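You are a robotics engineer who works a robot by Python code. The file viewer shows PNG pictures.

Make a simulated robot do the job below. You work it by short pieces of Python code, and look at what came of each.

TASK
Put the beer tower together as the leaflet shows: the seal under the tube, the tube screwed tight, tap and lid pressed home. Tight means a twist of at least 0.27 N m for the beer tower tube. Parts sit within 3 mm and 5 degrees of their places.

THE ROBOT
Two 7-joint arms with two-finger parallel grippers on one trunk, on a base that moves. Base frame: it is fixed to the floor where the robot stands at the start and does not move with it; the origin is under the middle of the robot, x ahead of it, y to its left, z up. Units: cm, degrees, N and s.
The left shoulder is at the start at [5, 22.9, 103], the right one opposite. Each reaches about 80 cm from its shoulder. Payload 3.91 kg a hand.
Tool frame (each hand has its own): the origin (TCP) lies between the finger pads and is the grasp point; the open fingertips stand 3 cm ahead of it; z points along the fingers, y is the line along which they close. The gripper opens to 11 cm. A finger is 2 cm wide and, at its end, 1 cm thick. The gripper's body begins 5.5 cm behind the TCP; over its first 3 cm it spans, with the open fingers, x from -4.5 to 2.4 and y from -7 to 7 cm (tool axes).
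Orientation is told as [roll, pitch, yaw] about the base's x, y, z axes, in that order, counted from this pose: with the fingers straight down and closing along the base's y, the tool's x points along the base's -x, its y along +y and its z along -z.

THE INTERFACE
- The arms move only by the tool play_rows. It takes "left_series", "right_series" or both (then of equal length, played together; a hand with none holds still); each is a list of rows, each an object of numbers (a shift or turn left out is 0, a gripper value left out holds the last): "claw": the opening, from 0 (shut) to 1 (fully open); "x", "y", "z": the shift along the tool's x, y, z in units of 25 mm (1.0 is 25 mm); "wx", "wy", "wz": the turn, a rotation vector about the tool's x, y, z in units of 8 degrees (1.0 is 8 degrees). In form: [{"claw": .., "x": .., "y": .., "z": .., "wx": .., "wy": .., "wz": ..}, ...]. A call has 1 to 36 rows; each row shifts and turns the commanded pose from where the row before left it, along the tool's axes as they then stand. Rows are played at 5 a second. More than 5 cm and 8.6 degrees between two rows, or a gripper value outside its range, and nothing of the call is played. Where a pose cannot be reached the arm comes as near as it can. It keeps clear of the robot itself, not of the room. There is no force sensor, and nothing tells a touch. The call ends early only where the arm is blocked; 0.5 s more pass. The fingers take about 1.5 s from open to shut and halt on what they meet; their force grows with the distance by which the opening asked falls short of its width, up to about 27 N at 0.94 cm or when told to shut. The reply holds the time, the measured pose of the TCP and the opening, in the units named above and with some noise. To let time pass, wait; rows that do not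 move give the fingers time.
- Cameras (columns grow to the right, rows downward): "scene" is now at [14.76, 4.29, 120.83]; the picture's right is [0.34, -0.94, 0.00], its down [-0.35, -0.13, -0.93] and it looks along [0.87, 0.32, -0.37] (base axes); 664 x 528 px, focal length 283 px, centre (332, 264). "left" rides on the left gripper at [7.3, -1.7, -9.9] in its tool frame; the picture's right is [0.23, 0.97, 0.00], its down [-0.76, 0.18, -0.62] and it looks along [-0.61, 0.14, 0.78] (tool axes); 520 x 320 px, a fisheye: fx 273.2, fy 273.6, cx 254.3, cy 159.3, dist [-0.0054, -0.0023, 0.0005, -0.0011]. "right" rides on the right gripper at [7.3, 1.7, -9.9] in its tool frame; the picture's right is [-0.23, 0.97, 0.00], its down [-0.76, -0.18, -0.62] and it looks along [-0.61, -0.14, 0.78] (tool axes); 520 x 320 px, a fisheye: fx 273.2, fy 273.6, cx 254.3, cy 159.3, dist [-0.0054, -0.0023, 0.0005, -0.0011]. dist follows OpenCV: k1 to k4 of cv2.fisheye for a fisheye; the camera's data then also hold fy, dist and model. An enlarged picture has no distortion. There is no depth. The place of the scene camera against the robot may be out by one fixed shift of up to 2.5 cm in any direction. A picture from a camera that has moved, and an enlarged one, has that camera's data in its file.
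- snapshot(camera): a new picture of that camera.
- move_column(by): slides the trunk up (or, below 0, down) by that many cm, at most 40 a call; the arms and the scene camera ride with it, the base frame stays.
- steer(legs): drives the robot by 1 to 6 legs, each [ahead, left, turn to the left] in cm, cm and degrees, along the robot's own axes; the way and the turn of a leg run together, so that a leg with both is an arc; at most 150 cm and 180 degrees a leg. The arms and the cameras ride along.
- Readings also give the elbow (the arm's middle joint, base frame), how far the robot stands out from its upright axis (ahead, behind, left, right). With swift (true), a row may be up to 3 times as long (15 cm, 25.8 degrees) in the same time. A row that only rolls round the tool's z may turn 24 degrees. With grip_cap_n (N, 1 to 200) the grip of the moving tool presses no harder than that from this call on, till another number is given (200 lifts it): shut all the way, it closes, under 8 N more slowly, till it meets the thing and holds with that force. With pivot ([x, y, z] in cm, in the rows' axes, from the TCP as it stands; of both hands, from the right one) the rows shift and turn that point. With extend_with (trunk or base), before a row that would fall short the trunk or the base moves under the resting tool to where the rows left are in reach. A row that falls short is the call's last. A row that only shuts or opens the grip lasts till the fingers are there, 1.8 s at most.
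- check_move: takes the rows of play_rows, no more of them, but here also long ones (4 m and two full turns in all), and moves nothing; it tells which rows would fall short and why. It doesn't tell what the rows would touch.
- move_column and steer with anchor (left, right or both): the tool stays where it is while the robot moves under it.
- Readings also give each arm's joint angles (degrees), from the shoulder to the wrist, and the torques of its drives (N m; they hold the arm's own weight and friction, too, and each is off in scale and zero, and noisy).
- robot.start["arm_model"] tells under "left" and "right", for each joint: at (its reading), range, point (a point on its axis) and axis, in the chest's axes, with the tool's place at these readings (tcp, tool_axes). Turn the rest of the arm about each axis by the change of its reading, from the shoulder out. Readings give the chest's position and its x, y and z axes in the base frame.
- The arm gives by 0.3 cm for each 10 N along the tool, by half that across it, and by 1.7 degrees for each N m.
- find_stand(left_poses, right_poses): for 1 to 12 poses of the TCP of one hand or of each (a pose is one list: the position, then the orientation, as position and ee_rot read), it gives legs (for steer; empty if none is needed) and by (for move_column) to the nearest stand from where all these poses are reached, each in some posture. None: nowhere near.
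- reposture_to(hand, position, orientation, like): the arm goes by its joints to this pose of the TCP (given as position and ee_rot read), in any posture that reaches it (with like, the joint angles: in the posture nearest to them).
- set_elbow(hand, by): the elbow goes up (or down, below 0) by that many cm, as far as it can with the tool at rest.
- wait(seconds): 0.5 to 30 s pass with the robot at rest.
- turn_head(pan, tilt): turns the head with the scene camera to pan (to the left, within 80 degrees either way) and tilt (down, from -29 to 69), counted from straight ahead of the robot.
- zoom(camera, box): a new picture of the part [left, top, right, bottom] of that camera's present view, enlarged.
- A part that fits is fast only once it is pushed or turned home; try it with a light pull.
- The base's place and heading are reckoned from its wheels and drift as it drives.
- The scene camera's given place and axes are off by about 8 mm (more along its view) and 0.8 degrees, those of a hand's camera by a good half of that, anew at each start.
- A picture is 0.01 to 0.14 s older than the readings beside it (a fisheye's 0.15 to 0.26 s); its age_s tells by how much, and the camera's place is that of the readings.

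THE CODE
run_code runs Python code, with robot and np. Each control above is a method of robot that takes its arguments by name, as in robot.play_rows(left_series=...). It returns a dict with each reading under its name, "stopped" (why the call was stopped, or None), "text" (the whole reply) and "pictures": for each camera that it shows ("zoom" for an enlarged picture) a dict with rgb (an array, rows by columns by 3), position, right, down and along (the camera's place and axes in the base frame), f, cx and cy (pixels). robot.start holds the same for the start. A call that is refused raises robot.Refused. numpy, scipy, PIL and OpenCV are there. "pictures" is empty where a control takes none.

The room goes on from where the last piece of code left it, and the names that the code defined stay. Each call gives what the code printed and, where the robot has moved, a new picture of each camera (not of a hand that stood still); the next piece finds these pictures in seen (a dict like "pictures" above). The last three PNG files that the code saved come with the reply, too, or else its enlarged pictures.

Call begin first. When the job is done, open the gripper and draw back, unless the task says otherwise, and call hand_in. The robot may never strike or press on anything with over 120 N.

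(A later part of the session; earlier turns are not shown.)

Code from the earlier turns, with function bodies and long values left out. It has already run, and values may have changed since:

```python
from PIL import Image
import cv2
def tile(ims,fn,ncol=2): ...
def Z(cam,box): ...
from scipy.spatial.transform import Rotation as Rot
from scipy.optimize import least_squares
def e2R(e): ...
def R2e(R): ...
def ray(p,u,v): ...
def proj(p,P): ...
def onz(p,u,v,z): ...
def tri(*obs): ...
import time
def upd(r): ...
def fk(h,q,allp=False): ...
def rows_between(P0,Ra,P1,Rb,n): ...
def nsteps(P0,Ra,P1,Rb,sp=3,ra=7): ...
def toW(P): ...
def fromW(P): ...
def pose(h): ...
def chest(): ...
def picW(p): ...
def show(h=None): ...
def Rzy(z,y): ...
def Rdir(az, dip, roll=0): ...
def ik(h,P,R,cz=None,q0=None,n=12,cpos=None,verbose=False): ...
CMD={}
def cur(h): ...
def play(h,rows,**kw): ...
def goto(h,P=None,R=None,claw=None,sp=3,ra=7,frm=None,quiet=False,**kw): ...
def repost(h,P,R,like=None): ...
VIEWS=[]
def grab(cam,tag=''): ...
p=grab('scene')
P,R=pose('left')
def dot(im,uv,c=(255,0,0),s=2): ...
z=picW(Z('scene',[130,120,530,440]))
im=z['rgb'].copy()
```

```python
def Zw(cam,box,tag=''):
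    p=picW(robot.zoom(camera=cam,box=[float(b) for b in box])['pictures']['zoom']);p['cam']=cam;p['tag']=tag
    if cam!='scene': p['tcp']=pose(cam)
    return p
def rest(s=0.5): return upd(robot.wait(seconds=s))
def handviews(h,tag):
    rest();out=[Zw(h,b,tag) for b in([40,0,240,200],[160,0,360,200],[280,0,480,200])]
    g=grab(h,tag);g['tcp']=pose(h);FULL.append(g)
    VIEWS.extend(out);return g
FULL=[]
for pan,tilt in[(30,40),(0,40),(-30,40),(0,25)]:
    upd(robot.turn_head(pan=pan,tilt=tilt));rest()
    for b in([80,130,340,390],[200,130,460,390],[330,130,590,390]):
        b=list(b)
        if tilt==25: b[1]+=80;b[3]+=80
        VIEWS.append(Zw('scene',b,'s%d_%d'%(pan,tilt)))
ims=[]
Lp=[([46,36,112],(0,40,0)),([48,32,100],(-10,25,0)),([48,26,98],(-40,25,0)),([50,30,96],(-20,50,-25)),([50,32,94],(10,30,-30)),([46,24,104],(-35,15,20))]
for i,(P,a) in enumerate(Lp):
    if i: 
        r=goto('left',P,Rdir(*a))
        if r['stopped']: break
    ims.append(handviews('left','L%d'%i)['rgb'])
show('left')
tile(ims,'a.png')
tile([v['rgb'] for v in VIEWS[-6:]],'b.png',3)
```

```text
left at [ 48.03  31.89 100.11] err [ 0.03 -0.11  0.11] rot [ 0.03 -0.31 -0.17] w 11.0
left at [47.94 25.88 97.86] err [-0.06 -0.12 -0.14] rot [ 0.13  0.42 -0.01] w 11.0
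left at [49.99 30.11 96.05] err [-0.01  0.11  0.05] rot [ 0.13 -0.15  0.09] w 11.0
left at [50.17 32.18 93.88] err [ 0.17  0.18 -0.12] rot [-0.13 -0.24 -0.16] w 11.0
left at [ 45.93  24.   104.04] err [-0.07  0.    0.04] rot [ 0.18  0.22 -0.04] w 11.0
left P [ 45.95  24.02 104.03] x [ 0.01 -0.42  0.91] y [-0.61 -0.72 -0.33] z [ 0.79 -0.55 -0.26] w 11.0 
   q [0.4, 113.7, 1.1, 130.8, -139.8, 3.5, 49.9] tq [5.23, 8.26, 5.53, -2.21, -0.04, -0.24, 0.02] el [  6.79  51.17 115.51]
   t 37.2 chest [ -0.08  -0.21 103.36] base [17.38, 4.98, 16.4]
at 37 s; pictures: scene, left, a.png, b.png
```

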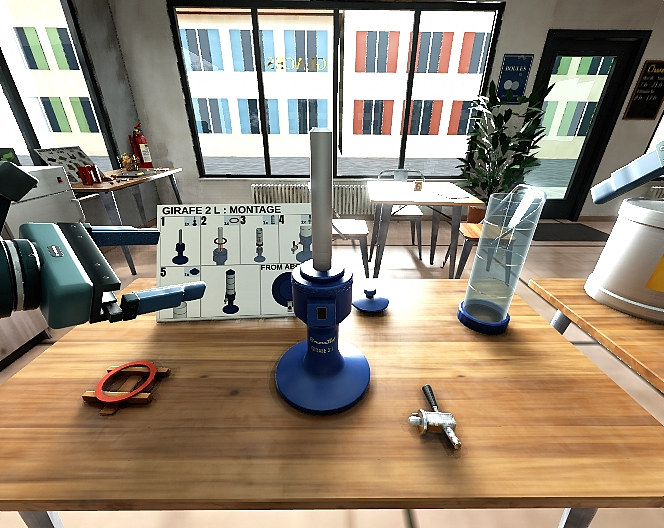

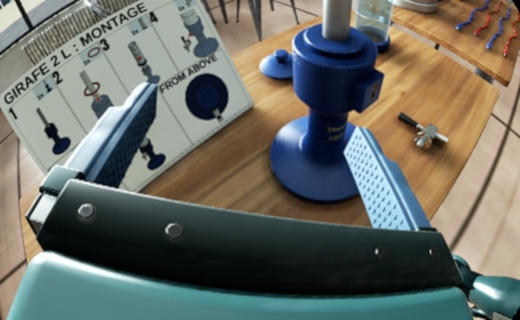

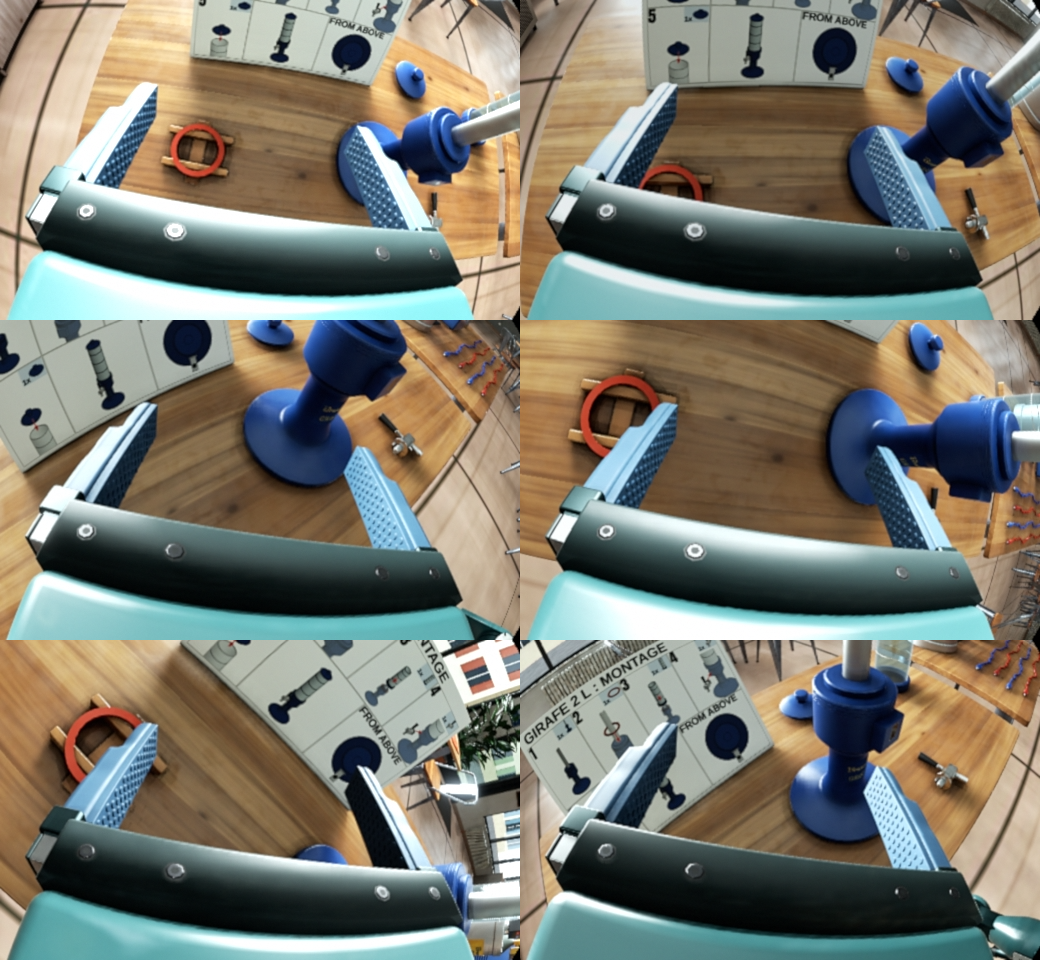

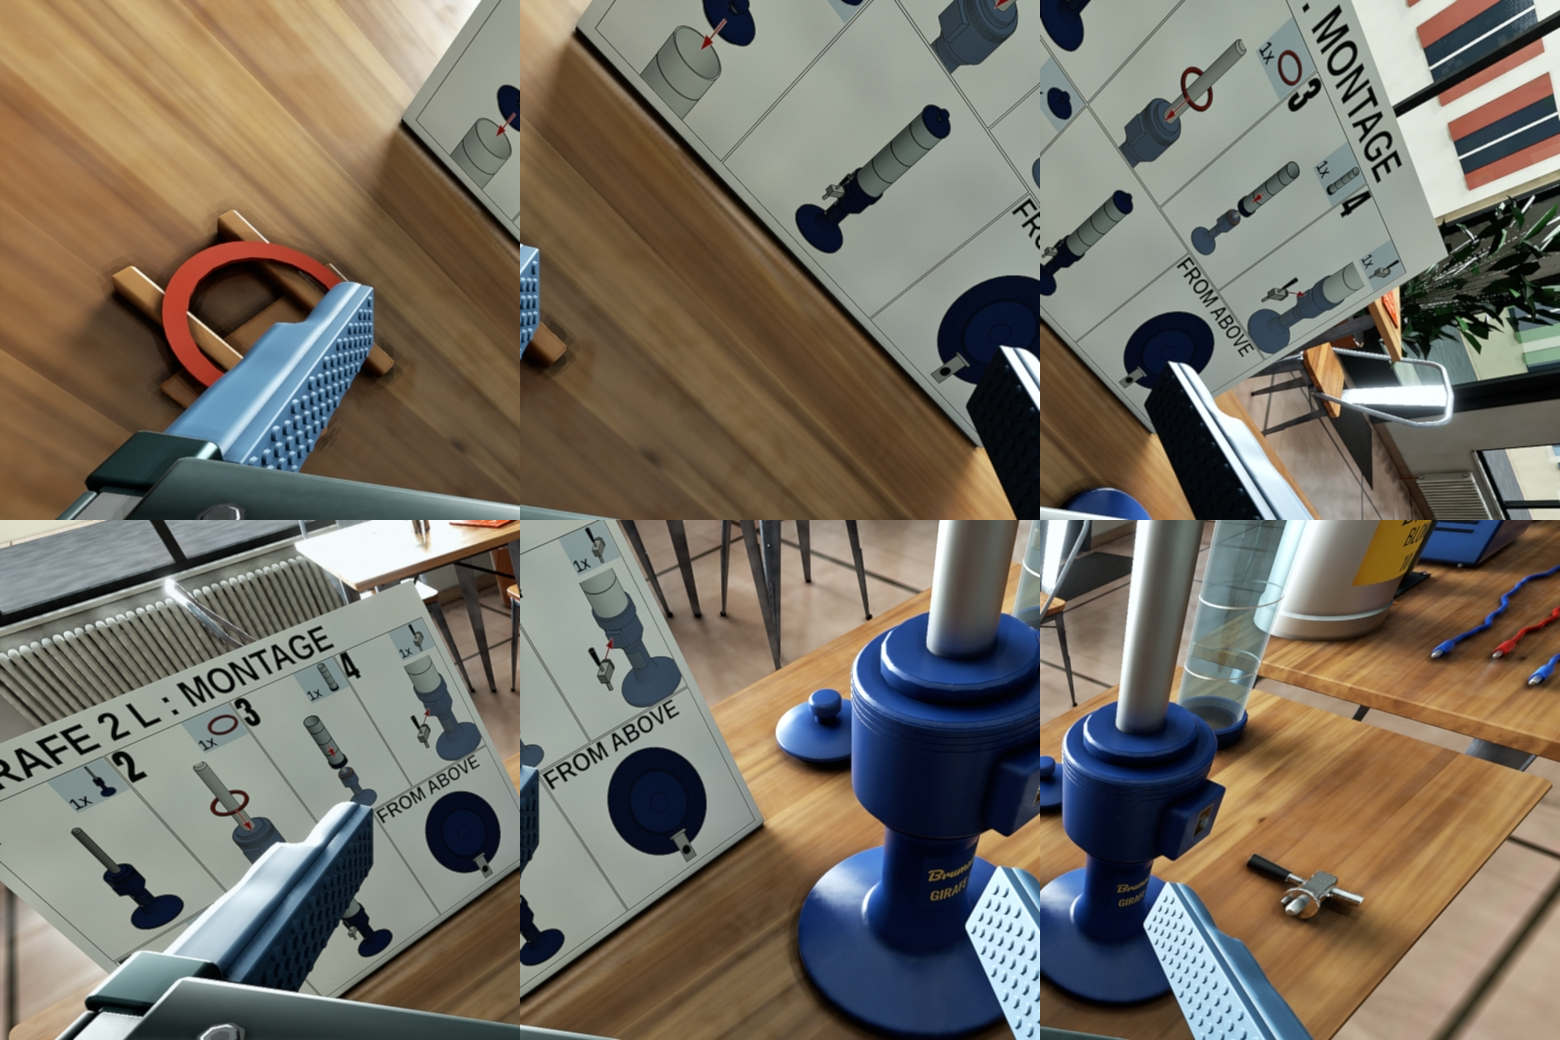

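```python
ims=[]
Lp=[([54,30,104],(0,5,0)),([56,28,98],(-15,0,30)),([54,34,110],(-10,15,-20))]
for i,(P,a) in enumerate(Lp):
    r=goto('left',P,Rdir(*a))
    if r['stopped']: break
    ims.append(handviews('left','L%d'%(i+6))['rgb'])
goto('left',[48,38,104],Rdir(0,30))
Rp=[([46,-34,114],(0,40,0)),([50,-28,102],(10,25,0)),([50,-22,98],(40,20,0)),([48,-24,95],(20,50,25)),([44,-14,108],(45,5,-15)),([66,-14,104],(60,10,0)),([58,-22,96],(30,15,-25))]
for i,(P,a) in enumerate(Rp):
    if i==5: goto('right',[52,-22,106],Rdir(45,10))
    if i:
        r=goto('right',P,Rdir(*a))
        if r['stopped']: break
    ims.append(handviews('right','R%d'%i)['rgb'])
show()
tile(ims,'a.png',3)
```

```text
left at [ 52.33  28.74 103.97] err [-1.67 -1.26 -0.03] rot [ 4.8   1.15 -7.85] w 11.0
left at [ 52.45  28.63 103.79] err [-3.55  0.63  5.79] rot [-22.45  10.74   8.35] w 11.0
left at [ 53.93  34.18 110.21] err [-0.07  0.18  0.21] rot [ 0.26 -0.19 -0.12] w 11.0
left at [ 48.    37.79 104.01] err [-0.   -0.21  0.01] rot [-0.    0.3   0.05] w 11.0
right at [ 50.25 -28.26 101.79] err [ 0.25 -0.26 -0.21] rot [-0.24  0.16 -0.1 ] w 11.01
right at [ 49.83 -21.8   98.36] err [-0.17  0.2   0.36] rot [-0.07 -0.19 -0.02] w 11.01
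right at [ 48.07 -24.07  94.9 ] err [ 0.07 -0.07 -0.1 ] rot [0.09 0.12 0.12] w 11.01
right at [ 44.01 -13.94 107.96] err [ 0.01  0.06 -0.04] rot [ 0.   -0.24 -0.48] w 11.01
right at [ 51.97 -22.08 105.96] err [-0.03 -0.08 -0.04] rot [0.07 0.07 0.44] w 11.01
right at [ 66.31 -13.95 103.94] err [ 0.31  0.05 -0.06] rot [ 0.11 -0.2  -0.14] w 11.01
right at [ 57.81 -22.03  96.15] err [-0.19 -0.03  0.15] rot [-0.3   0.25  0.04] w 11.01
left P [ 48.09  37.97 103.92] x [0.5  0.   0.86] y [ 0. -1.  0.] z [ 0.86  0.   -0.5 ] w 11.0 
   q [-35.9, 92.4, 56.9, 123.4, -114.0, 58.6, 42.7] tq [5.7, 8.65, 6.03, -1.26, -0.5, -0.63, -0.01] el [  7.85  53.74 104.68]
right P [ 57.82 -22.04  96.15] x [-0.    0.49  0.87] y [ 0.55 -0.73  0.41] z [ 0.84  0.48 -0.26] w 11.01 
   q [130.8, 54.8, -146.1, 110.9, -28.4, -15.2, -67.5] tq [10.79, -5.23, 6.0, -1.96, -0.14, -0.61, -0.06] el [ 20.53 -47.55 113.96]
   t 60.8 chest [ -0.09  -0.03 102.95] base [17.38, 4.98, 16.4]
at 61 s; pictures: scene, right, left, a.png
```

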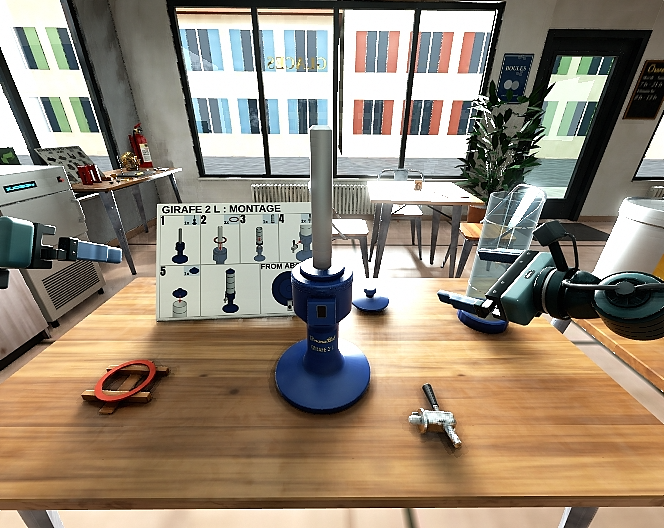

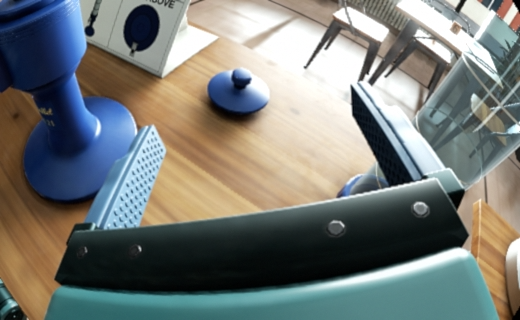

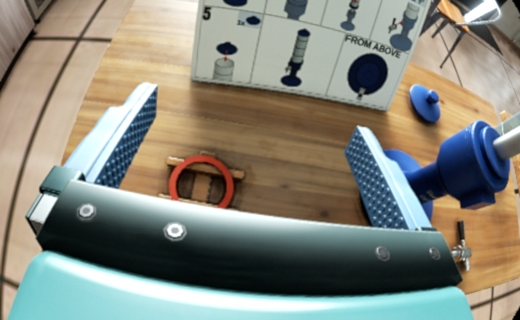

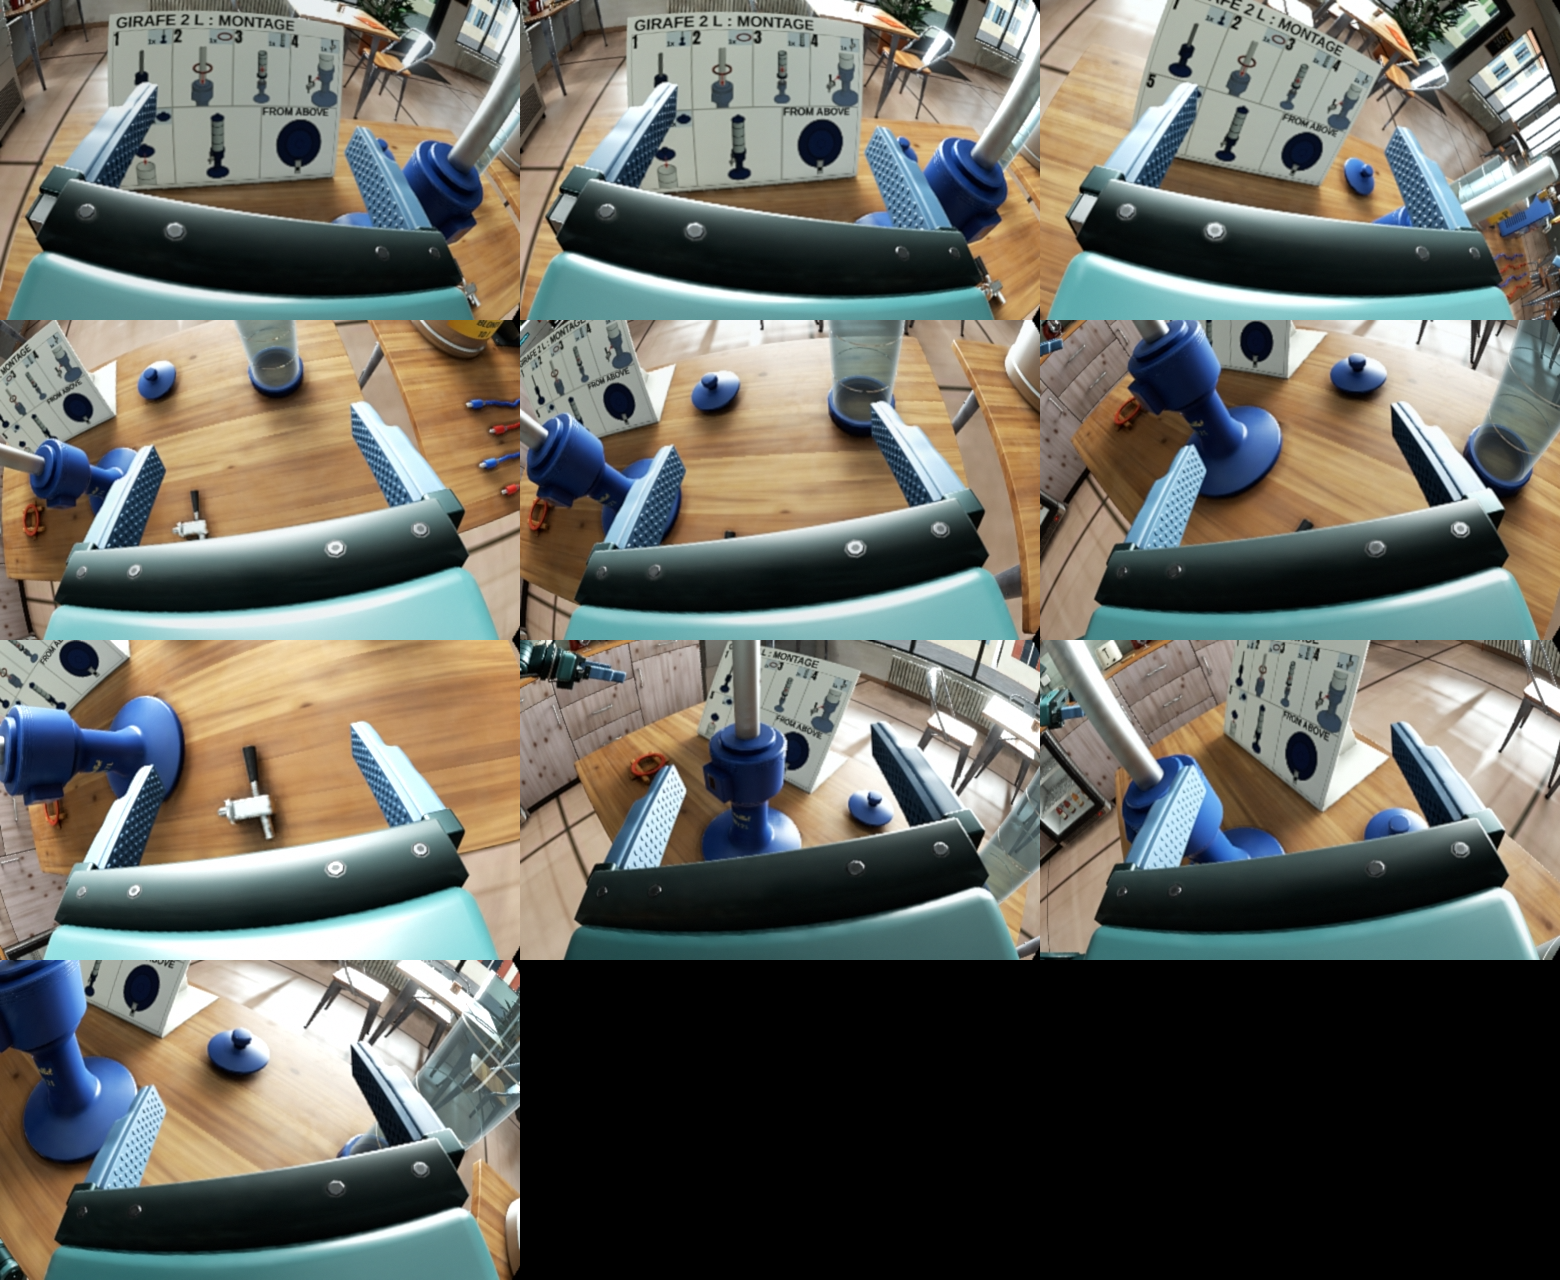

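```python
def rays(p,uv):
    uv=np.atleast_2d(np.asarray(uv,float))
    x=(uv[:,0]-p['cx'])/p['f'];y=(uv[:,1]-p['cy'])/p.get('fy',p['f'])
    if p.get('model')=='fisheye':
        td=np.hypot(x,y);k=p['dist'];t=td.copy()
        for _ in range(10): t=td/(1+k[0]*t**2+k[1]*t**4+k[2]*t**6+k[3]*t**8)
        s=np.sin(t)/np.maximum(td,1e-9);c=np.stack([x*s,y*s,np.cos(t)],1)
    else:
        c=np.stack([x,y,np.ones_like(x)],1);c/=np.linalg.norm(c,axis=1)[:,None]
    return c
def camR(p):
    M=np.stack([p['right'],p['down'],p['along']],1);U,_,Vt=np.linalg.svd(M);return U@Vt
GP={'left':[(0,200),(35,170),(100,98),(140,78),(163,78),(162,125),(128,188),(365,215),(340,155),(348,120),(372,120),(410,172),(452,232),(470,280),(520,250),(520,320),(0,320)],
    'right':[(0,320),(50,280),(66,222),(82,218),(108,162),(138,120),(160,120),(171,155),(146,222),(384,183),(348,125),(346,78),(372,78),(410,105),(466,175),(472,240),(520,320)]}
GM={}
for h in GP:
    m=np.full((320,520),255,np.uint8);cv2.fillPoly(m,[np.array(GP[h],np.int32)],0);GM[h]=m
FI=dict(f=273.2,fy=273.6,cx=254.3,cy=159.3,dist=np.array([-0.0054,-0.0023,0.0005,-0.0011]),model='fisheye',position=np.zeros(3),right=np.array([1.,0,0]),down=np.array([0,1.,0]),along=np.array([0,0,1.]))
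def gmask(p):
    H,W=p['rgb'].shape[:2]
    if p['cam']=='scene': return np.full((H,W),255,np.uint8)
    g=np.stack(np.meshgrid(np.arange(W),np.arange(H)),-1).reshape(-1,2)
    uv=proj(FI,rays(p,g)).reshape(H,W,2).astype(np.float32)
    return cv2.remap(GM[p['cam']],uv[...,0],uv[...,1],cv2.INTER_NEAREST,borderMode=cv2.BORDER_REPLICATE)
sift=cv2.SIFT_create(nfeatures=1200,contrastThreshold=0.02)
for p in VIEWS:
    p['mask']=gmask(p);g=cv2.cvtColor(p['rgb'],cv2.COLOR_RGB2GRAY)
    k,d=sift.detectAndCompute(g,p['mask']);p['kp']=np.array([q.pt for q in k]).reshape(-1,2);p['de']=d
print(len(VIEWS),[len(p['kp']) for p in VIEWS])
bf=cv2.BFMatcher()
M=[]
t0=time.time()
for i,p in enumerate(VIEWS):
    for j in range(i):
        q=VIEWS[j]
        if p['tag']==q['tag'] or len(p['kp'])<5 or len(q['kp'])<5: continue
        m=[(a.queryIdx,a.trainIdx) for a,b in bf.knnMatch(p['de'],q['de'],k=2) if a.distance<0.7*b.distance]
        if len(m)<6: continue
        m=np.array(m);d1=rays(p,p['kp'][m[:,0]])@camR(p).T;d2=rays(q,q['kp'][m[:,1]])@camR(q).T
        b=q['position']-p['position']
        if np.linalg.norm(b)<3: continue
        n=np.cross(d1,d2);dist=np.abs(n@b)/np.linalg.norm(n,axis=1)
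        t1=np.einsum('ij,ij->i',np.cross(b,d2),n)/np.sum(n*n,1)
        ok=(t1>10)&(t1<130)&(dist<(5 if 'scene' in(p['cam'],q['cam']) else 1.5))
        if ok.sum()>=5: M+= [(i,j,*p['kp'][a],*q['kp'][c]) for a,c in m[ok]]
M=np.array(M);print(len(M),time.time()-t0)
from collections import Counter
print(Counter((VIEWS[int(m[0])]['cam'],VIEWS[int(m[1])]['cam']) for m in M))
print([ (p['f'],p['cx'],p['cy'],p['rgb'].shape) for p in VIEWS[:3]+VIEWS[12:15]])
```

```text
60 [1196, 1031, 879, 1030, 809, 897, 847, 1015, 1029, 940, 973, 918, 308, 532, 878, 326, 482, 954, 424, 236, 992, 148, 89, 649, 156, 238, 1177, 1074, 576, 861, 772, 993, 1012, 838, 1003, 1012, 562, 946, 964, 646, 204, 398, 774, 208, 546, 869, 333, 294, 465, 174, 64, 954, 876, 1059, 964, 859, 469, 557, 268, 1044]
30185 41.53099822998047
Counter({('left', 'left'): 12472, ('right', 'left'): 5942, ('left', 'scene'): 4678, ('right', 'right'): 3216, ('scene', 'scene'): 3022, ('right', 'scene'): 855})
[(575.5, 579.8, 272.1, (528, 664, 3)), (575.5, 336.1, 272.1, (528, 664, 3)), (575.5, 72.1, 272.1, (528, 664, 3)), (449.7, 543.5, 418.3, (520, 520, 3)), (592.0, 243.2, 421.2, (520, 520, 3)), (421.2, -40.3, 415.3, (520, 520, 3))]
at 61 s; pictures: none, as the robot has not moved
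```

```python
rs=np.random.RandomState(0)
I=M[:,0].astype(int);J=M[:,1].astype(int)
# subsample per pair
key=I*1000+J;sel=[]
for k in np.unique(key):
    ix=np.where(key==k)[0];sel+=list(rs.permutation(ix)[:25])
sel=np.array(sel);Ms=M[sel];I=I[sel];J=J[sel];print(len(sel))
c1=np.array([rays(VIEWS[i],m[2:4]+.25)[0] for i,m in zip(I,Ms)]);c2=np.array([rays(VIEWS[j],m[4:6]+.25)[0] for j,m in zip(J,Ms)])
tags=sorted(set(p['tag'] for p in VIEWS));TI=np.array([tags.index(p['tag']) for p in VIEWS]);CI=np.array([['scene','left','right'].index(p['cam']) for p in VIEWS])
VR=np.array([camR(p) for p in VIEWS]);VP=np.array([p['position'] for p in VIEWS])
def vposes(x):
    c=x[:18].reshape(3,6);sh=x[18:21];t=x[21:].reshape(-1,6)
    R=VR@Rot.from_rotvec(np.radians(c[CI,3:]+t[TI,3:])).as_matrix()
    P=VP+np.einsum('nij,nj->ni',VR,c[CI,:3]+t[TI,:3])+(CI==0)[:,None]*sh
    return P,R
def epi(x,ret=False):
    P,R=vposes(x);d1=np.einsum('nij,nj->ni',R[I],c1);d2=np.einsum('nij,nj->ni',R[J],c2);b=P[J]-P[I]
    e=np.einsum('ij,ij->i',np.cross(d1,d2),b)/np.sqrt(np.sum(np.cross(b,d1)**2,1)+np.sum(np.cross(b,d2)**2,1))*500
    return e
def res(x,sc,w):
    e=epi(x);e=np.sign(e)*sc*np.sqrt(np.log1p((e/sc)**2))*w
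    c=x[:18].reshape(3,6);t=x[21:].reshape(-1,6)
    return np.r_[e,(c/np.array([[.8,.8,1.2,.8,.8,.8],[.45,.45,.6,.45,.45,.45],[.45,.45,.6,.45,.45,.45]])).ravel(),x[18:21]/1.5,(t/np.array([.04,.04,.04,.05,.05,.05])).ravel()]
x=np.zeros(21+6*len(tags))
for sc,w in((10,.1),(2,.4),(0.7,.8)):
    s=least_squares(res,x,args=(sc,w),max_nfev=25);x=s.x;e=epi(x)
    print(sc,np.median(np.abs(e)),np.mean(np.abs(e)<1.5));print(x[:18].reshape(3,6),x[18:21])
print(np.sqrt(np.diag(np.linalg.inv(s.jac.T@s.jac)))[:21])
print(np.c_[x[21:].reshape(-1,6)],tags)
```

```text
13460
10 0.39163816653712413 0.8802377414561664
[[-0.37 -0.17  0.93 -1.97 -0.42 -0.71]
 [-0.18  0.23  0.41  0.47  0.1   0.2 ]
 [ 0.22  0.    0.17 -0.35 -0.    0.13]] [-0.62  1.57  0.75]
2 0.17500788687798366 0.9020059435364042
[[-0.3   0.7   0.73 -0.74 -0.45 -0.67]
 [-0.31  0.    0.41  0.15  0.23  0.22]
 [ 0.14 -0.14  0.05 -0.61  0.1   0.12]] [-0.32  1.74 -0.4 ]
0.7 0.16249189255577376 0.9008172362555721
[[-0.28  0.74  0.7  -0.68 -0.44 -0.66]
 [-0.31 -0.01  0.39  0.14  0.22  0.23]
 [ 0.09 -0.15  0.01 -0.62  0.14  0.11]] [-0.29  1.77 -0.47]
[0.09 0.2  0.2  0.08 0.08 0.06 0.05 0.05 0.06 0.06 0.05 0.06 0.07 0.06 0.07 0.06 0.05 0.06 0.14 0.14 0.28]
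[[-0.01 -0.01  0.    0.02 -0.02  0.  ]
 [ 0.01 -0.01 -0.05  0.01  0.03 -0.  ]
 [-0.04  0.07  0.03 -0.08 -0.   -0.03]
 [ 0.03 -0.02  0.02  0.02  0.    0.03]
 [ 0.02  0.02  0.02 -0.01  0.01 -0.01]
 [ 0.03 -0.04 -0.01  0.02  0.04  0.08]
 [ 0.01 -0.02  0.04  0.03  0.02 -0.03]
 [ 0.   -0.01 -0.04  0.02  0.01 -0.01]
 [-0.05  0.01 -0.02 -0.02 -0.08 -0.02]
 [-0.02  0.02  0.   -0.04 -0.02 -0.03]
 [-0.01 -0.03 -0.    0.04 -0.01  0.  ]
 [ 0.05  0.   -0.02  0.01  0.05  0.01]
 [ 0.    0.01  0.01 -0.03  0.01 -0.  ]
 [-0.    0.03  0.02 -0.03 -0.01  0.01]
 [-0.03 -0.03 -0.    0.04 -0.03 -0.01]
 [ 0.01 -0.01 -0.    0.01  0.02  0.02]
 [ 0.   -0.   -0.01  0.    0.    0.01]
 [-0.   -0.01  0.    0.01 -0.   -0.  ]
 [ 0.    0.    0.   -0.   -0.   -0.01]
 [ 0.    0.01  0.   -0.01  0.   -0.  ]] ['L0', 'L1', 'L2', 'L3', 'L4', 'L5', 'L6', 'L7', 'L8', 'R0', 'R1', 'R2', 'R3', 'R4', 'R5', 'R6', 's-30_40', 's0_25', 's0_40', 's30_40']
at 61 s; pictures: none, as the robot has not moved
```

```python
XC=x.copy();CAL={k:x[6*i:6*i+6].copy() for i,k in enumerate(['scene','left','right'])};SH=x[18:21].copy()
def fix(p):
    if p.get('fixed'): return p
    q=dict(p);c=CAL[p['cam']];R=camR(p)
    q['position']=p['position']+R@c[:3]+(SH if p['cam']=='scene' else 0)
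    R=R@Rot.from_rotvec(np.radians(c[3:])).as_matrix()
    q['right'],q['down'],q['along']=R.T;q['fixed']=True
    return q
P,R=vposes(x);d1=np.einsum('nij,nj->ni',R[I],c1);d2=np.einsum('nij,nj->ni',R[J],c2);b=P[J]-P[I]
n=np.cross(d1,d2);t1=np.einsum('ij,ij->i',np.cross(b,d2),n)/np.sum(n*n,1);X=P[I]+d1*t1[:,None]
ok=(np.abs(epi(x))<0.5)&(np.linalg.norm(n,axis=1)>0.25)
T=X[ok&(X[:,2]<78)&(X[:,2]>70)&(X[:,0]<70)];print(len(T),np.percentile(T[:,2],[10,25,50,75,90]))
FV={}
for k,p in enumerate(VIEWS):
    q=fix(p);q['position']=P[k];q['right'],q['down'],q['along']=R[k].T
    FV.setdefault(p['tag'],[]).append(q)
def zz(cam,box): return fix(Zw(cam,box))
def zat(cam,P,size):
    # zoom around world point P, box size in px of the full picture
    g=fix(grab(cam));u,v=proj(g,np.array(P,float));H,W=g['rgb'].shape[:2]
    w=size*(664/528 if cam=='scene' else 1)/2;hh=size/2
    u=np.clip(u,w,W-w);v=np.clip(v,hh,H-hh)
    return zz(cam,[u-w,v-hh,u+w,v+hh])
tile([FV[t][k]['rgb'] for t,k in(('L5',1),('L2',1),('R4',1),('R3',0),('R2',0),('L3',2))],'a.png',3)
```

```text
91 [73.63 73.88 73.99 74.09 74.42]
at 61 s; pictures: a.png
```

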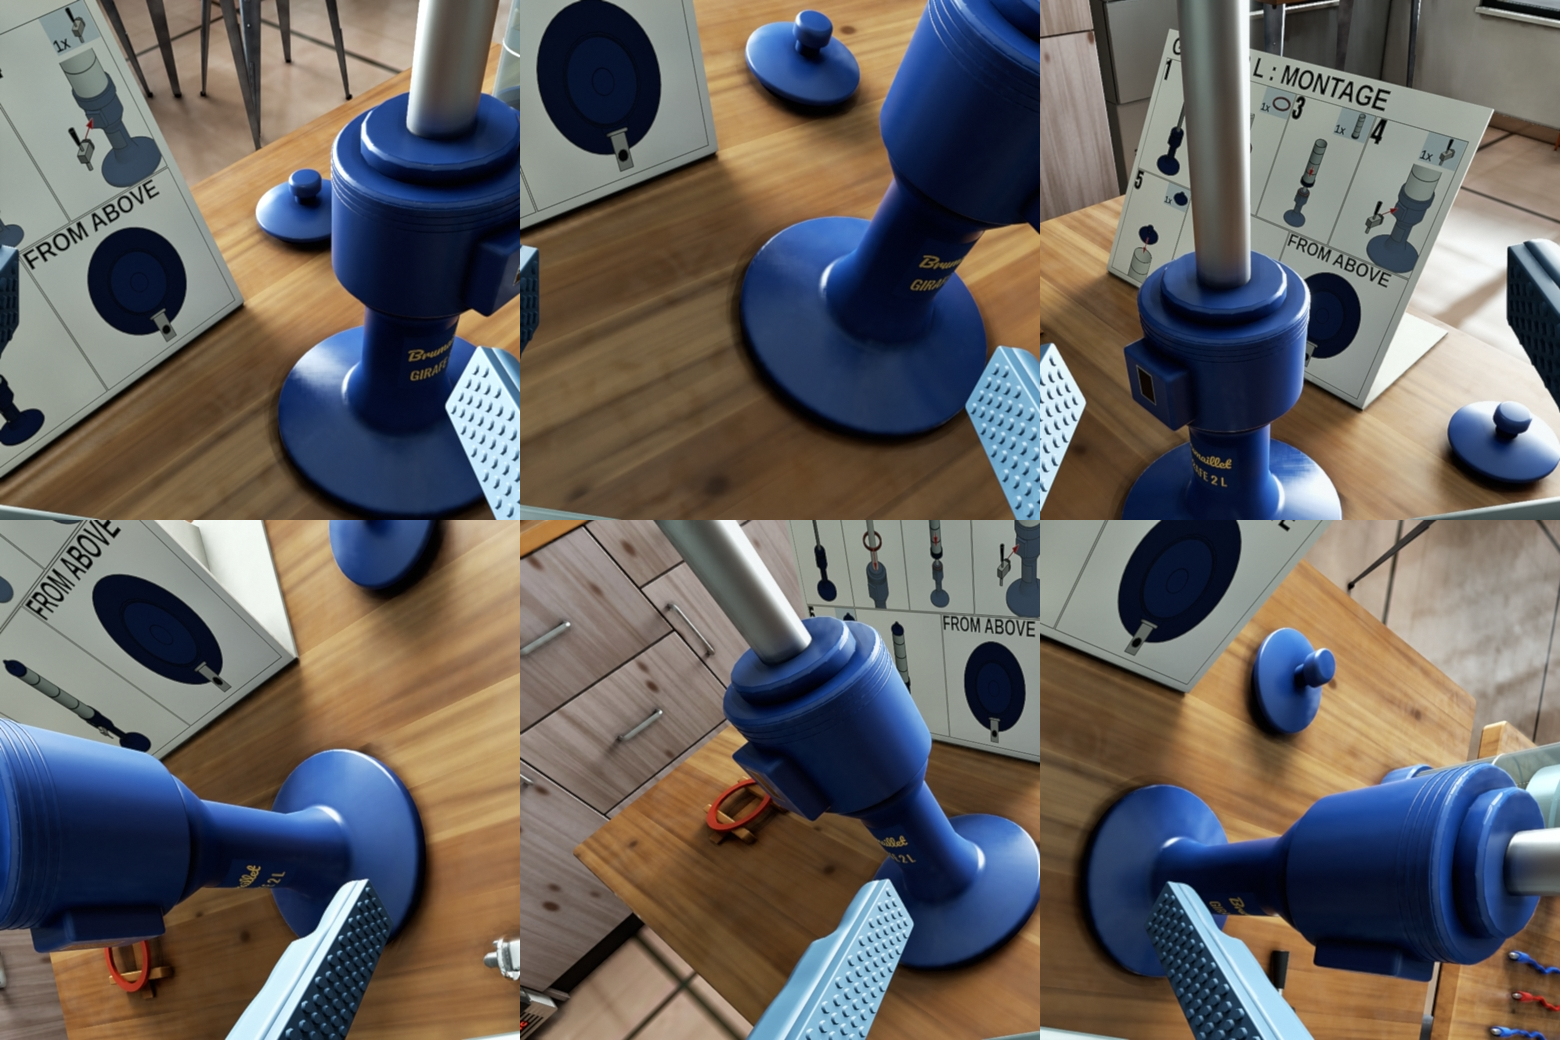

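```python
from scipy.ndimage import map_coordinates,gaussian_filter
def wrays(p,uv): return rays(p,uv)@camR(p).T
def samp(p,uv):
    if 'sm' not in p: p['sm']=gaussian_filter(p['rgb'].astype(float),(0.8,0.8,0))
    return np.stack([map_coordinates(p['sm'][...,c],[uv[...,1]-.5,uv[...,0]-.5],order=1,mode='nearest') for c in range(3)],-1)
def edges(p,uv,nrm,rng=6,thr=6):
    s=np.arange(-rng,rng+.01,.25);pts=uv[:,None]+s[None,:,None]*nrm[:,None]
    v=samp(p,pts);g=np.linalg.norm(v[:,4:]-v[:,:-4],axis=2);k=g.argmax(1);off=s[2:-2][k]
    H,W=p['rgb'].shape[:2];e=uv+off[:,None]*nrm
    ok=(g.max(1)>thr)&(k>0)&(k<g.shape[1]-1)&(e[:,0]>3)&(e[:,0]<W-3)&(e[:,1]>3)&(e[:,1]<H-3)
    if 'mask' in p: ok&=p['mask'][np.clip(e[:,1].astype(int),0,H-1),np.clip(e[:,0].astype(int),0,W-1)]>0
    return e[ok]
def cylsil(p,c,r,z0,z1,n=12):
    d=np.array(c[:2])-p['position'][:2];D=np.linalg.norm(d);d/=D;t=np.array([-d[1],d[0]]);out=[]
    for s in(-1,1):
        q=np.array(c[:2])-d*r*r/D+s*t*r*np.sqrt(1-r*r/D/D)
        out.append(np.c_[np.tile(q,(n,1)),np.linspace(z0,z1,n)])
    return out
def curve_edges(p,X,rng,thr=6):
    if np.min((X-p['position'])@p['along'])<2: return np.zeros((0,2))
    uv=proj(p,X);t=np.gradient(uv,axis=0);t/=np.linalg.norm(t,axis=1)[:,None]
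    return edges(p,uv,np.c_[-t[:,1],t[:,0]],rng,thr)
def circ(c,r,z,n=48,a0=0,a1=360):
    a=np.radians(np.linspace(a0,a1,n));return np.c_[c[0]+r*np.cos(a),c[1]+r*np.sin(a),np.full(n,z)]
def draw(im,p,X,c=(255,255,0),s=1):
    X=np.asarray(X,float)
    if np.min((X-p['position'])@p['along'])<1: return
    uv=(proj(p,X)-.5+(0 if s==1 else .5-.5/s))*s
    if np.abs(uv).max()<20000: cv2.polylines(im,[np.round(uv*16).astype(np.int32)],False,c,1,cv2.LINE_AA,4)
def fitcyl(views,c,cyls,rngs=(12,5,3)):
    x=np.r_[c[:2],[k[0] for k in cyls]].astype(float)
    for rng in rngs:
        O=[];D=[];K=[]
        for p in views:
            for k,(r,z0,z1) in enumerate(cyls):
                for X in cylsil(p,x[:2],x[2+k],z0,z1):
                    e=curve_edges(p,X,rng)
                    if len(e): d=wrays(p,e);D+=list(d);O+=[p['position']]*len(e);K+=[k]*len(e)
        O,D,K=map(np.array,(O,D,K));Dn=D[:,:2]/np.linalg.norm(D[:,:2],axis=1)[:,None]
        f=lambda x:np.abs((x[0]-O[:,0])*Dn[:,1]-(x[1]-O[:,1])*Dn[:,0])-x[2+K]
        x=least_squares(f,x,loss='cauchy',f_scale=.05).x
    print('fit',x,'n',len(K),'med',np.median(np.abs(f(x))).round(3));return x
print(tri((FV['L5'][1],447,70),(FV['R4'][1],176,100)))
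print(tri((FV['L5'][1],442,128),(FV['R4'][1],184,279),(FV['R2'][0],267,128)))
allv=[p for t in FV for p in FV[t]]
c=tri((FV['L5'][1],442,128),(FV['R4'][1],184,279),(FV['R2'][0],267,128))[0]
xt=fitcyl(allv,c,[(1.5,102,116),(4.8,92.5,96),(2.8,82,86)])
for cam in('scene','left','right'): fitcyl([p for p in allv if p['cam']==cam],xt,[(xt[2],102,116),(xt[3],92.5,96)],rngs=(4,3))
```

```text
(array([ 57.56,   6.  , 104.31]), [3.0257698477651744, 3.025769847765145])
(array([57.68,  3.96, 97.88]), [0.11316251692136796, 0.10034729171217911, 0.20637690593495336])
fit [57.74  3.95  1.6   5.2   2.98] n 1156 med 0.025
fit [57.64  3.96  1.56  5.18] n 236 med 0.021
fit [57.71  4.05  1.6   5.18] n 188 med 0.032
fit [57.75  4.04  1.6   5.23] n 184 med 0.022
at 61 s; pictures: none, as the robot has not moved
```

```python
TC=np.array([57.73,4.02])
def ov(p,curves,s=1):
    im=p['rgb'].copy() if s==1 else cv2.resize(p['rgb'],None,fx=s,fy=s,interpolation=cv2.INTER_CUBIC)
    for X in curves: draw(im,p,X,s=s)
    return im
a=zat('scene',[*TC,95],70);b=zat('scene',[*TC,116],60);c_=zat('scene',[76.6,-38,76],70);d=zat('scene',[76.6,-38,102],70)
A=dict(a=a,b=b,c=c_,d=d)
cur_=[circ(TC,5.2,96.7),circ(TC,3.7,97.9),circ(TC,1.6,97.9),circ(TC,1.6,118)]
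tile([ov(a,cur_),ov(b,cur_),c_['rgb'],d['rgb']],'a.png')
tile([ov(FV[t][k],cur_,2)[:700] for t,k in(('L5',1),('R2',0))],'b.png')
```

```text
at 61 s; pictures: a.png
```

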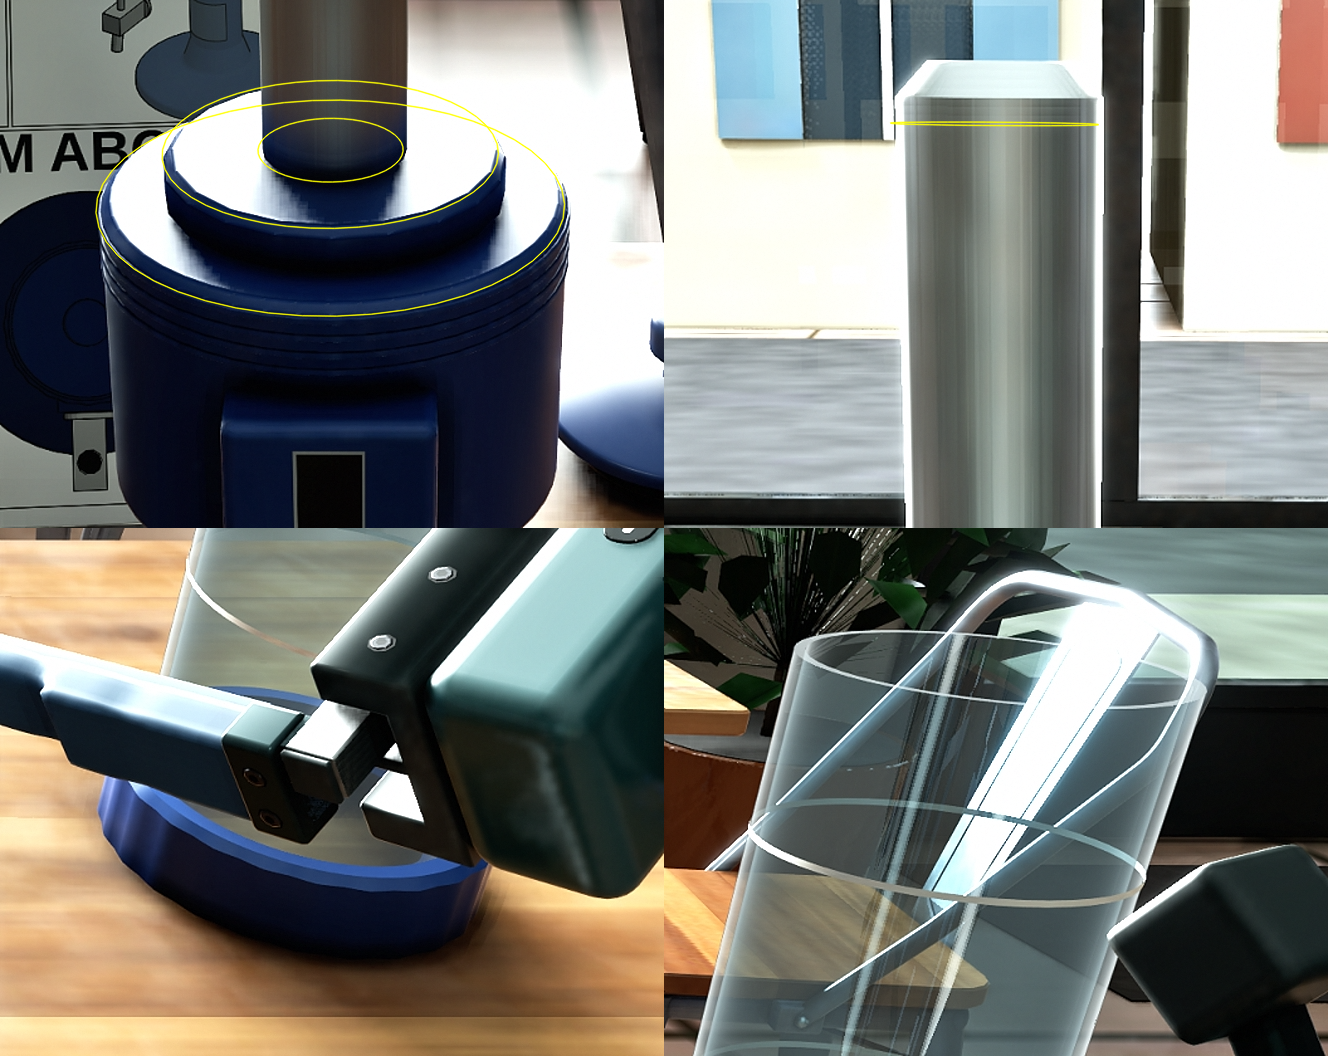

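View /workdir/runs/start0/b.png

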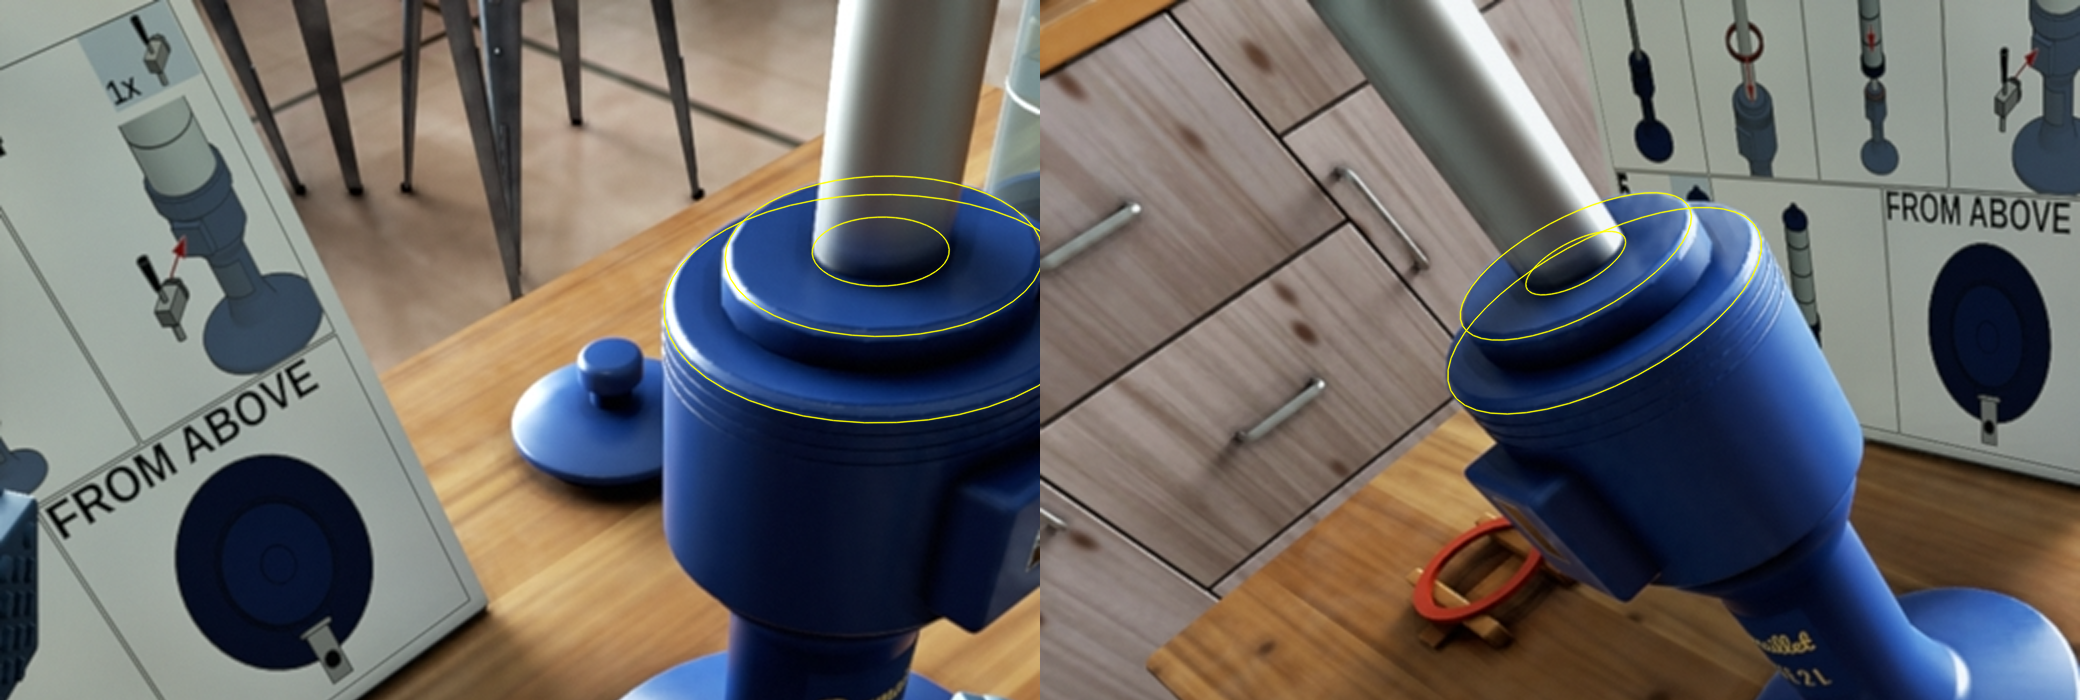

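```python
def redmask(p):
    r=p['rgb'].astype(float);return ((r[...,0]>1.9*r[...,1])&(r[...,0]>90)&(r[...,0]>1.9*r[...,2])&(r[...,1]<1.75*r[...,2]+10))
def fitcircs(views,c,circs,rngs=(8,4,3),fixz=False,side=None):
    # circs: list of (r,z); side[k]: 'near','far' or None
    n=len(circs);x=np.r_[c[:2],np.ravel(circs)].astype(float);x0=x.copy()
    for rng in rngs:
        O=[];D=[];K=[]
        for p in views:
            az=np.degrees(np.arctan2(*(p['position'][:2]-x[:2])[::-1]))
            for k in range(n):
                sd=side[k] if side else None
                a0,a1=(0,360) if sd is None else ((az-75,az+75) if sd=='near' else (az+105,az+255))
                e=curve_edges(p,circ(x[:2],x[2+2*k],x[3+2*k],40,a0,a1),rng)
                if len(e): D+=list(wrays(p,e));O+=[p['position']]*len(e);K+=[k]*len(e)
        O,D,K=map(np.array,(O,D,K))
        def f(x):
            Q=O+D*((x[3+2*K]-O[:,2])/D[:,2])[:,None];q=Q[:,:2]-x[:2];rr=np.linalg.norm(q,axis=1);u=q/rr[:,None]
            g=np.abs(D[:,2])/np.sqrt(D[:,2]**2+(np.sum(u*D[:,:2],1))**2)
            return np.r_[(rr-x[2+2*K])*g,(x-x0)[3::2]*(100 if fixz else 0.001)]
        x=least_squares(f,x,loss='cauchy',f_scale=.04).x
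    print('fit',x,'n',len(K),'med',np.median(np.abs(f(x))).round(3));return x
sv=[]
for p in allv:
    m=redmask(p);uv=proj(p,np.array([56.,41.5,76]));H,W=m.shape
    if 20<uv[0]<W-20 and 20<uv[1]<H-20 and p['mask'][int(uv[1]),int(uv[0])]>0: sv.append(p);print(p['tag'],uv,m.sum())
tile([ov(p,[circ([56,41.5],4.8,76)])[:520,:520] for p in sv[:6]],'a.png',3)
```

```text
s30_40 [520.62 220.75] 1188
s30_40 [276.92 220.75] 1220
s0_40 [192.52 291.09] 1985
s0_25 [171.25 321.09] 2560
L0 [447.2  379.99] 2467
L0 [116.43 370.76] 4176
L1 [349.28 456.06] 1933
L3 [245.18 255.87] 6886
R0 [ 48.02 490.73] 741
R2 [229.93 268.66] 775
R3 [116.46 416.2 ] 646
R4 [330.61 345.16] 994
at 61 s; pictures: a.png
```

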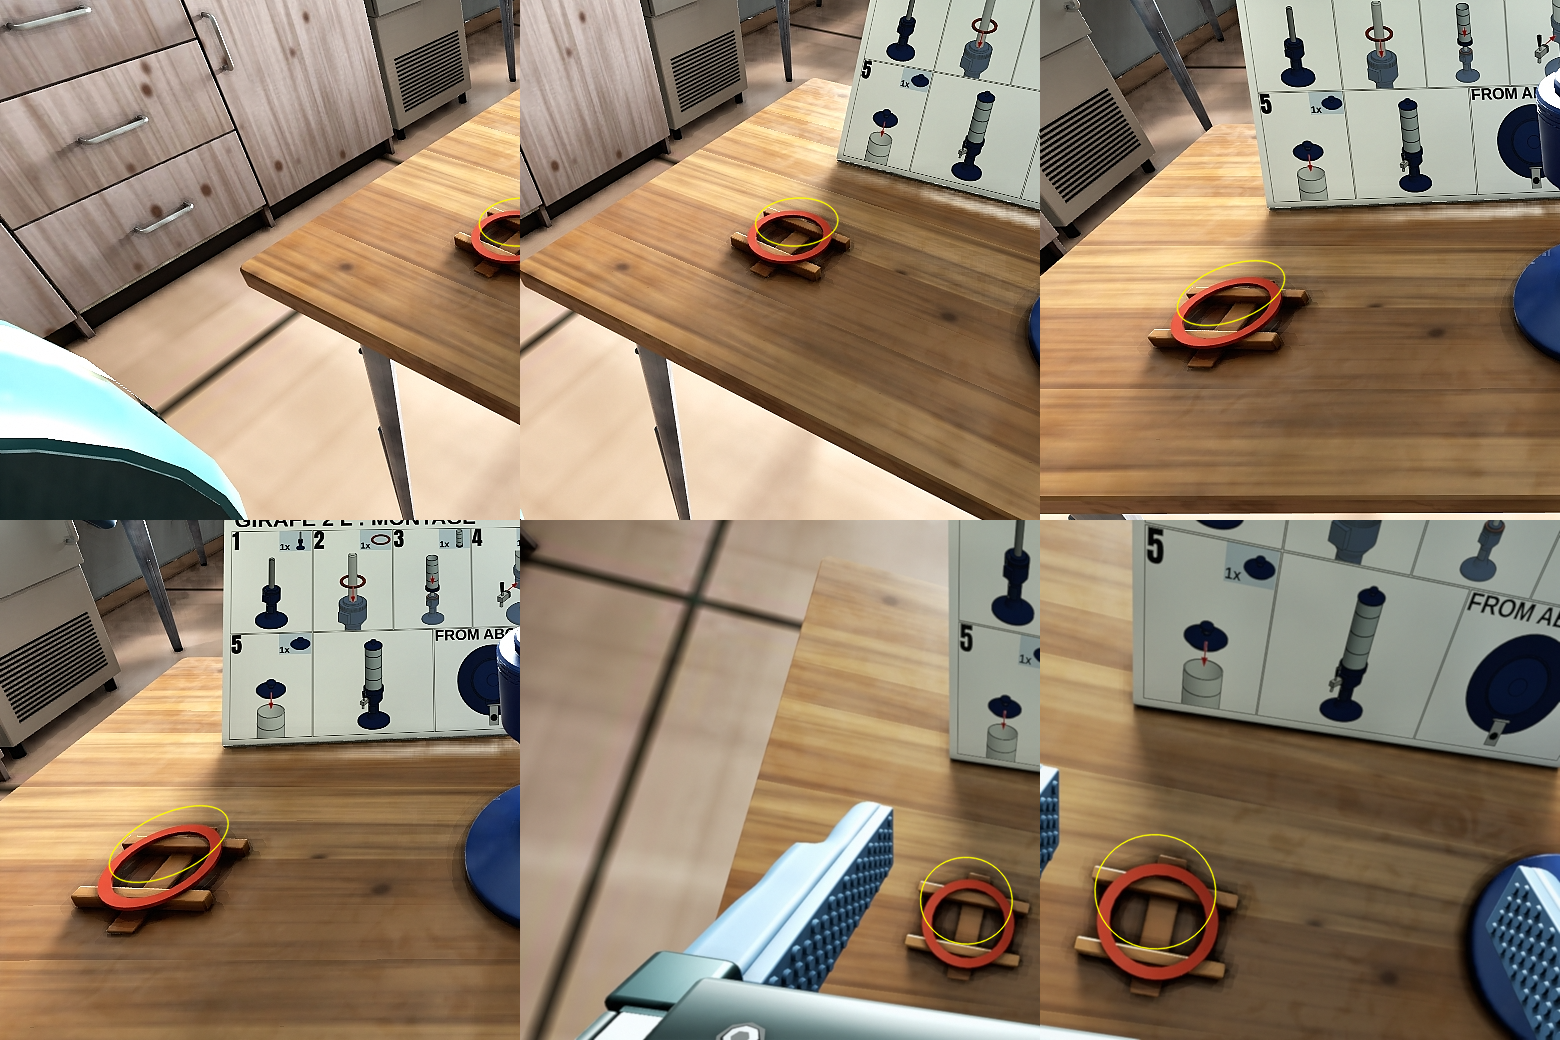

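```python
s1=zat('scene',[53.6,41.2,76],75);sv2=sv+[s1]
xs=fitcircs(sv2,[53.6,41.2],[(4.9,76.0),(3.9,76.0)],side=['far','near'],rngs=(6,4,3,2))
cs=[circ(xs,xs[2],xs[3]),circ(xs,xs[4],xs[5]),circ(xs,xs[2],xs[3]-.4)]
r=goto('right',[52,-34,108],Rdir(0,15),frm=CMD['right'])
rest();t1=zat('right',[77,-38,88],200);t2=zat('scene',[77,-38,88],170)
t3=zat('scene',[77,-38,76],70)
tile([ov(s1,cs),ov(sv[7],cs),t1['rgb'],t2['rgb']],'a.png')
print(tri((FV['R0'][1],308,135),(t3,332,264)))
```

```text
fit [53.64 40.88  4.8  75.75  3.85 75.77] n 786 med 0.025
right at [ 51.69 -33.88 108.04] err [-0.31  0.12  0.04] rot [-0.4   0.29  0.1 ] w 11.01
(array([ 79.37, -38.92,  74.94]), [0.6294676610412347, 0.6294676610412203])
at 63 s; pictures: scene, right, a.png
```

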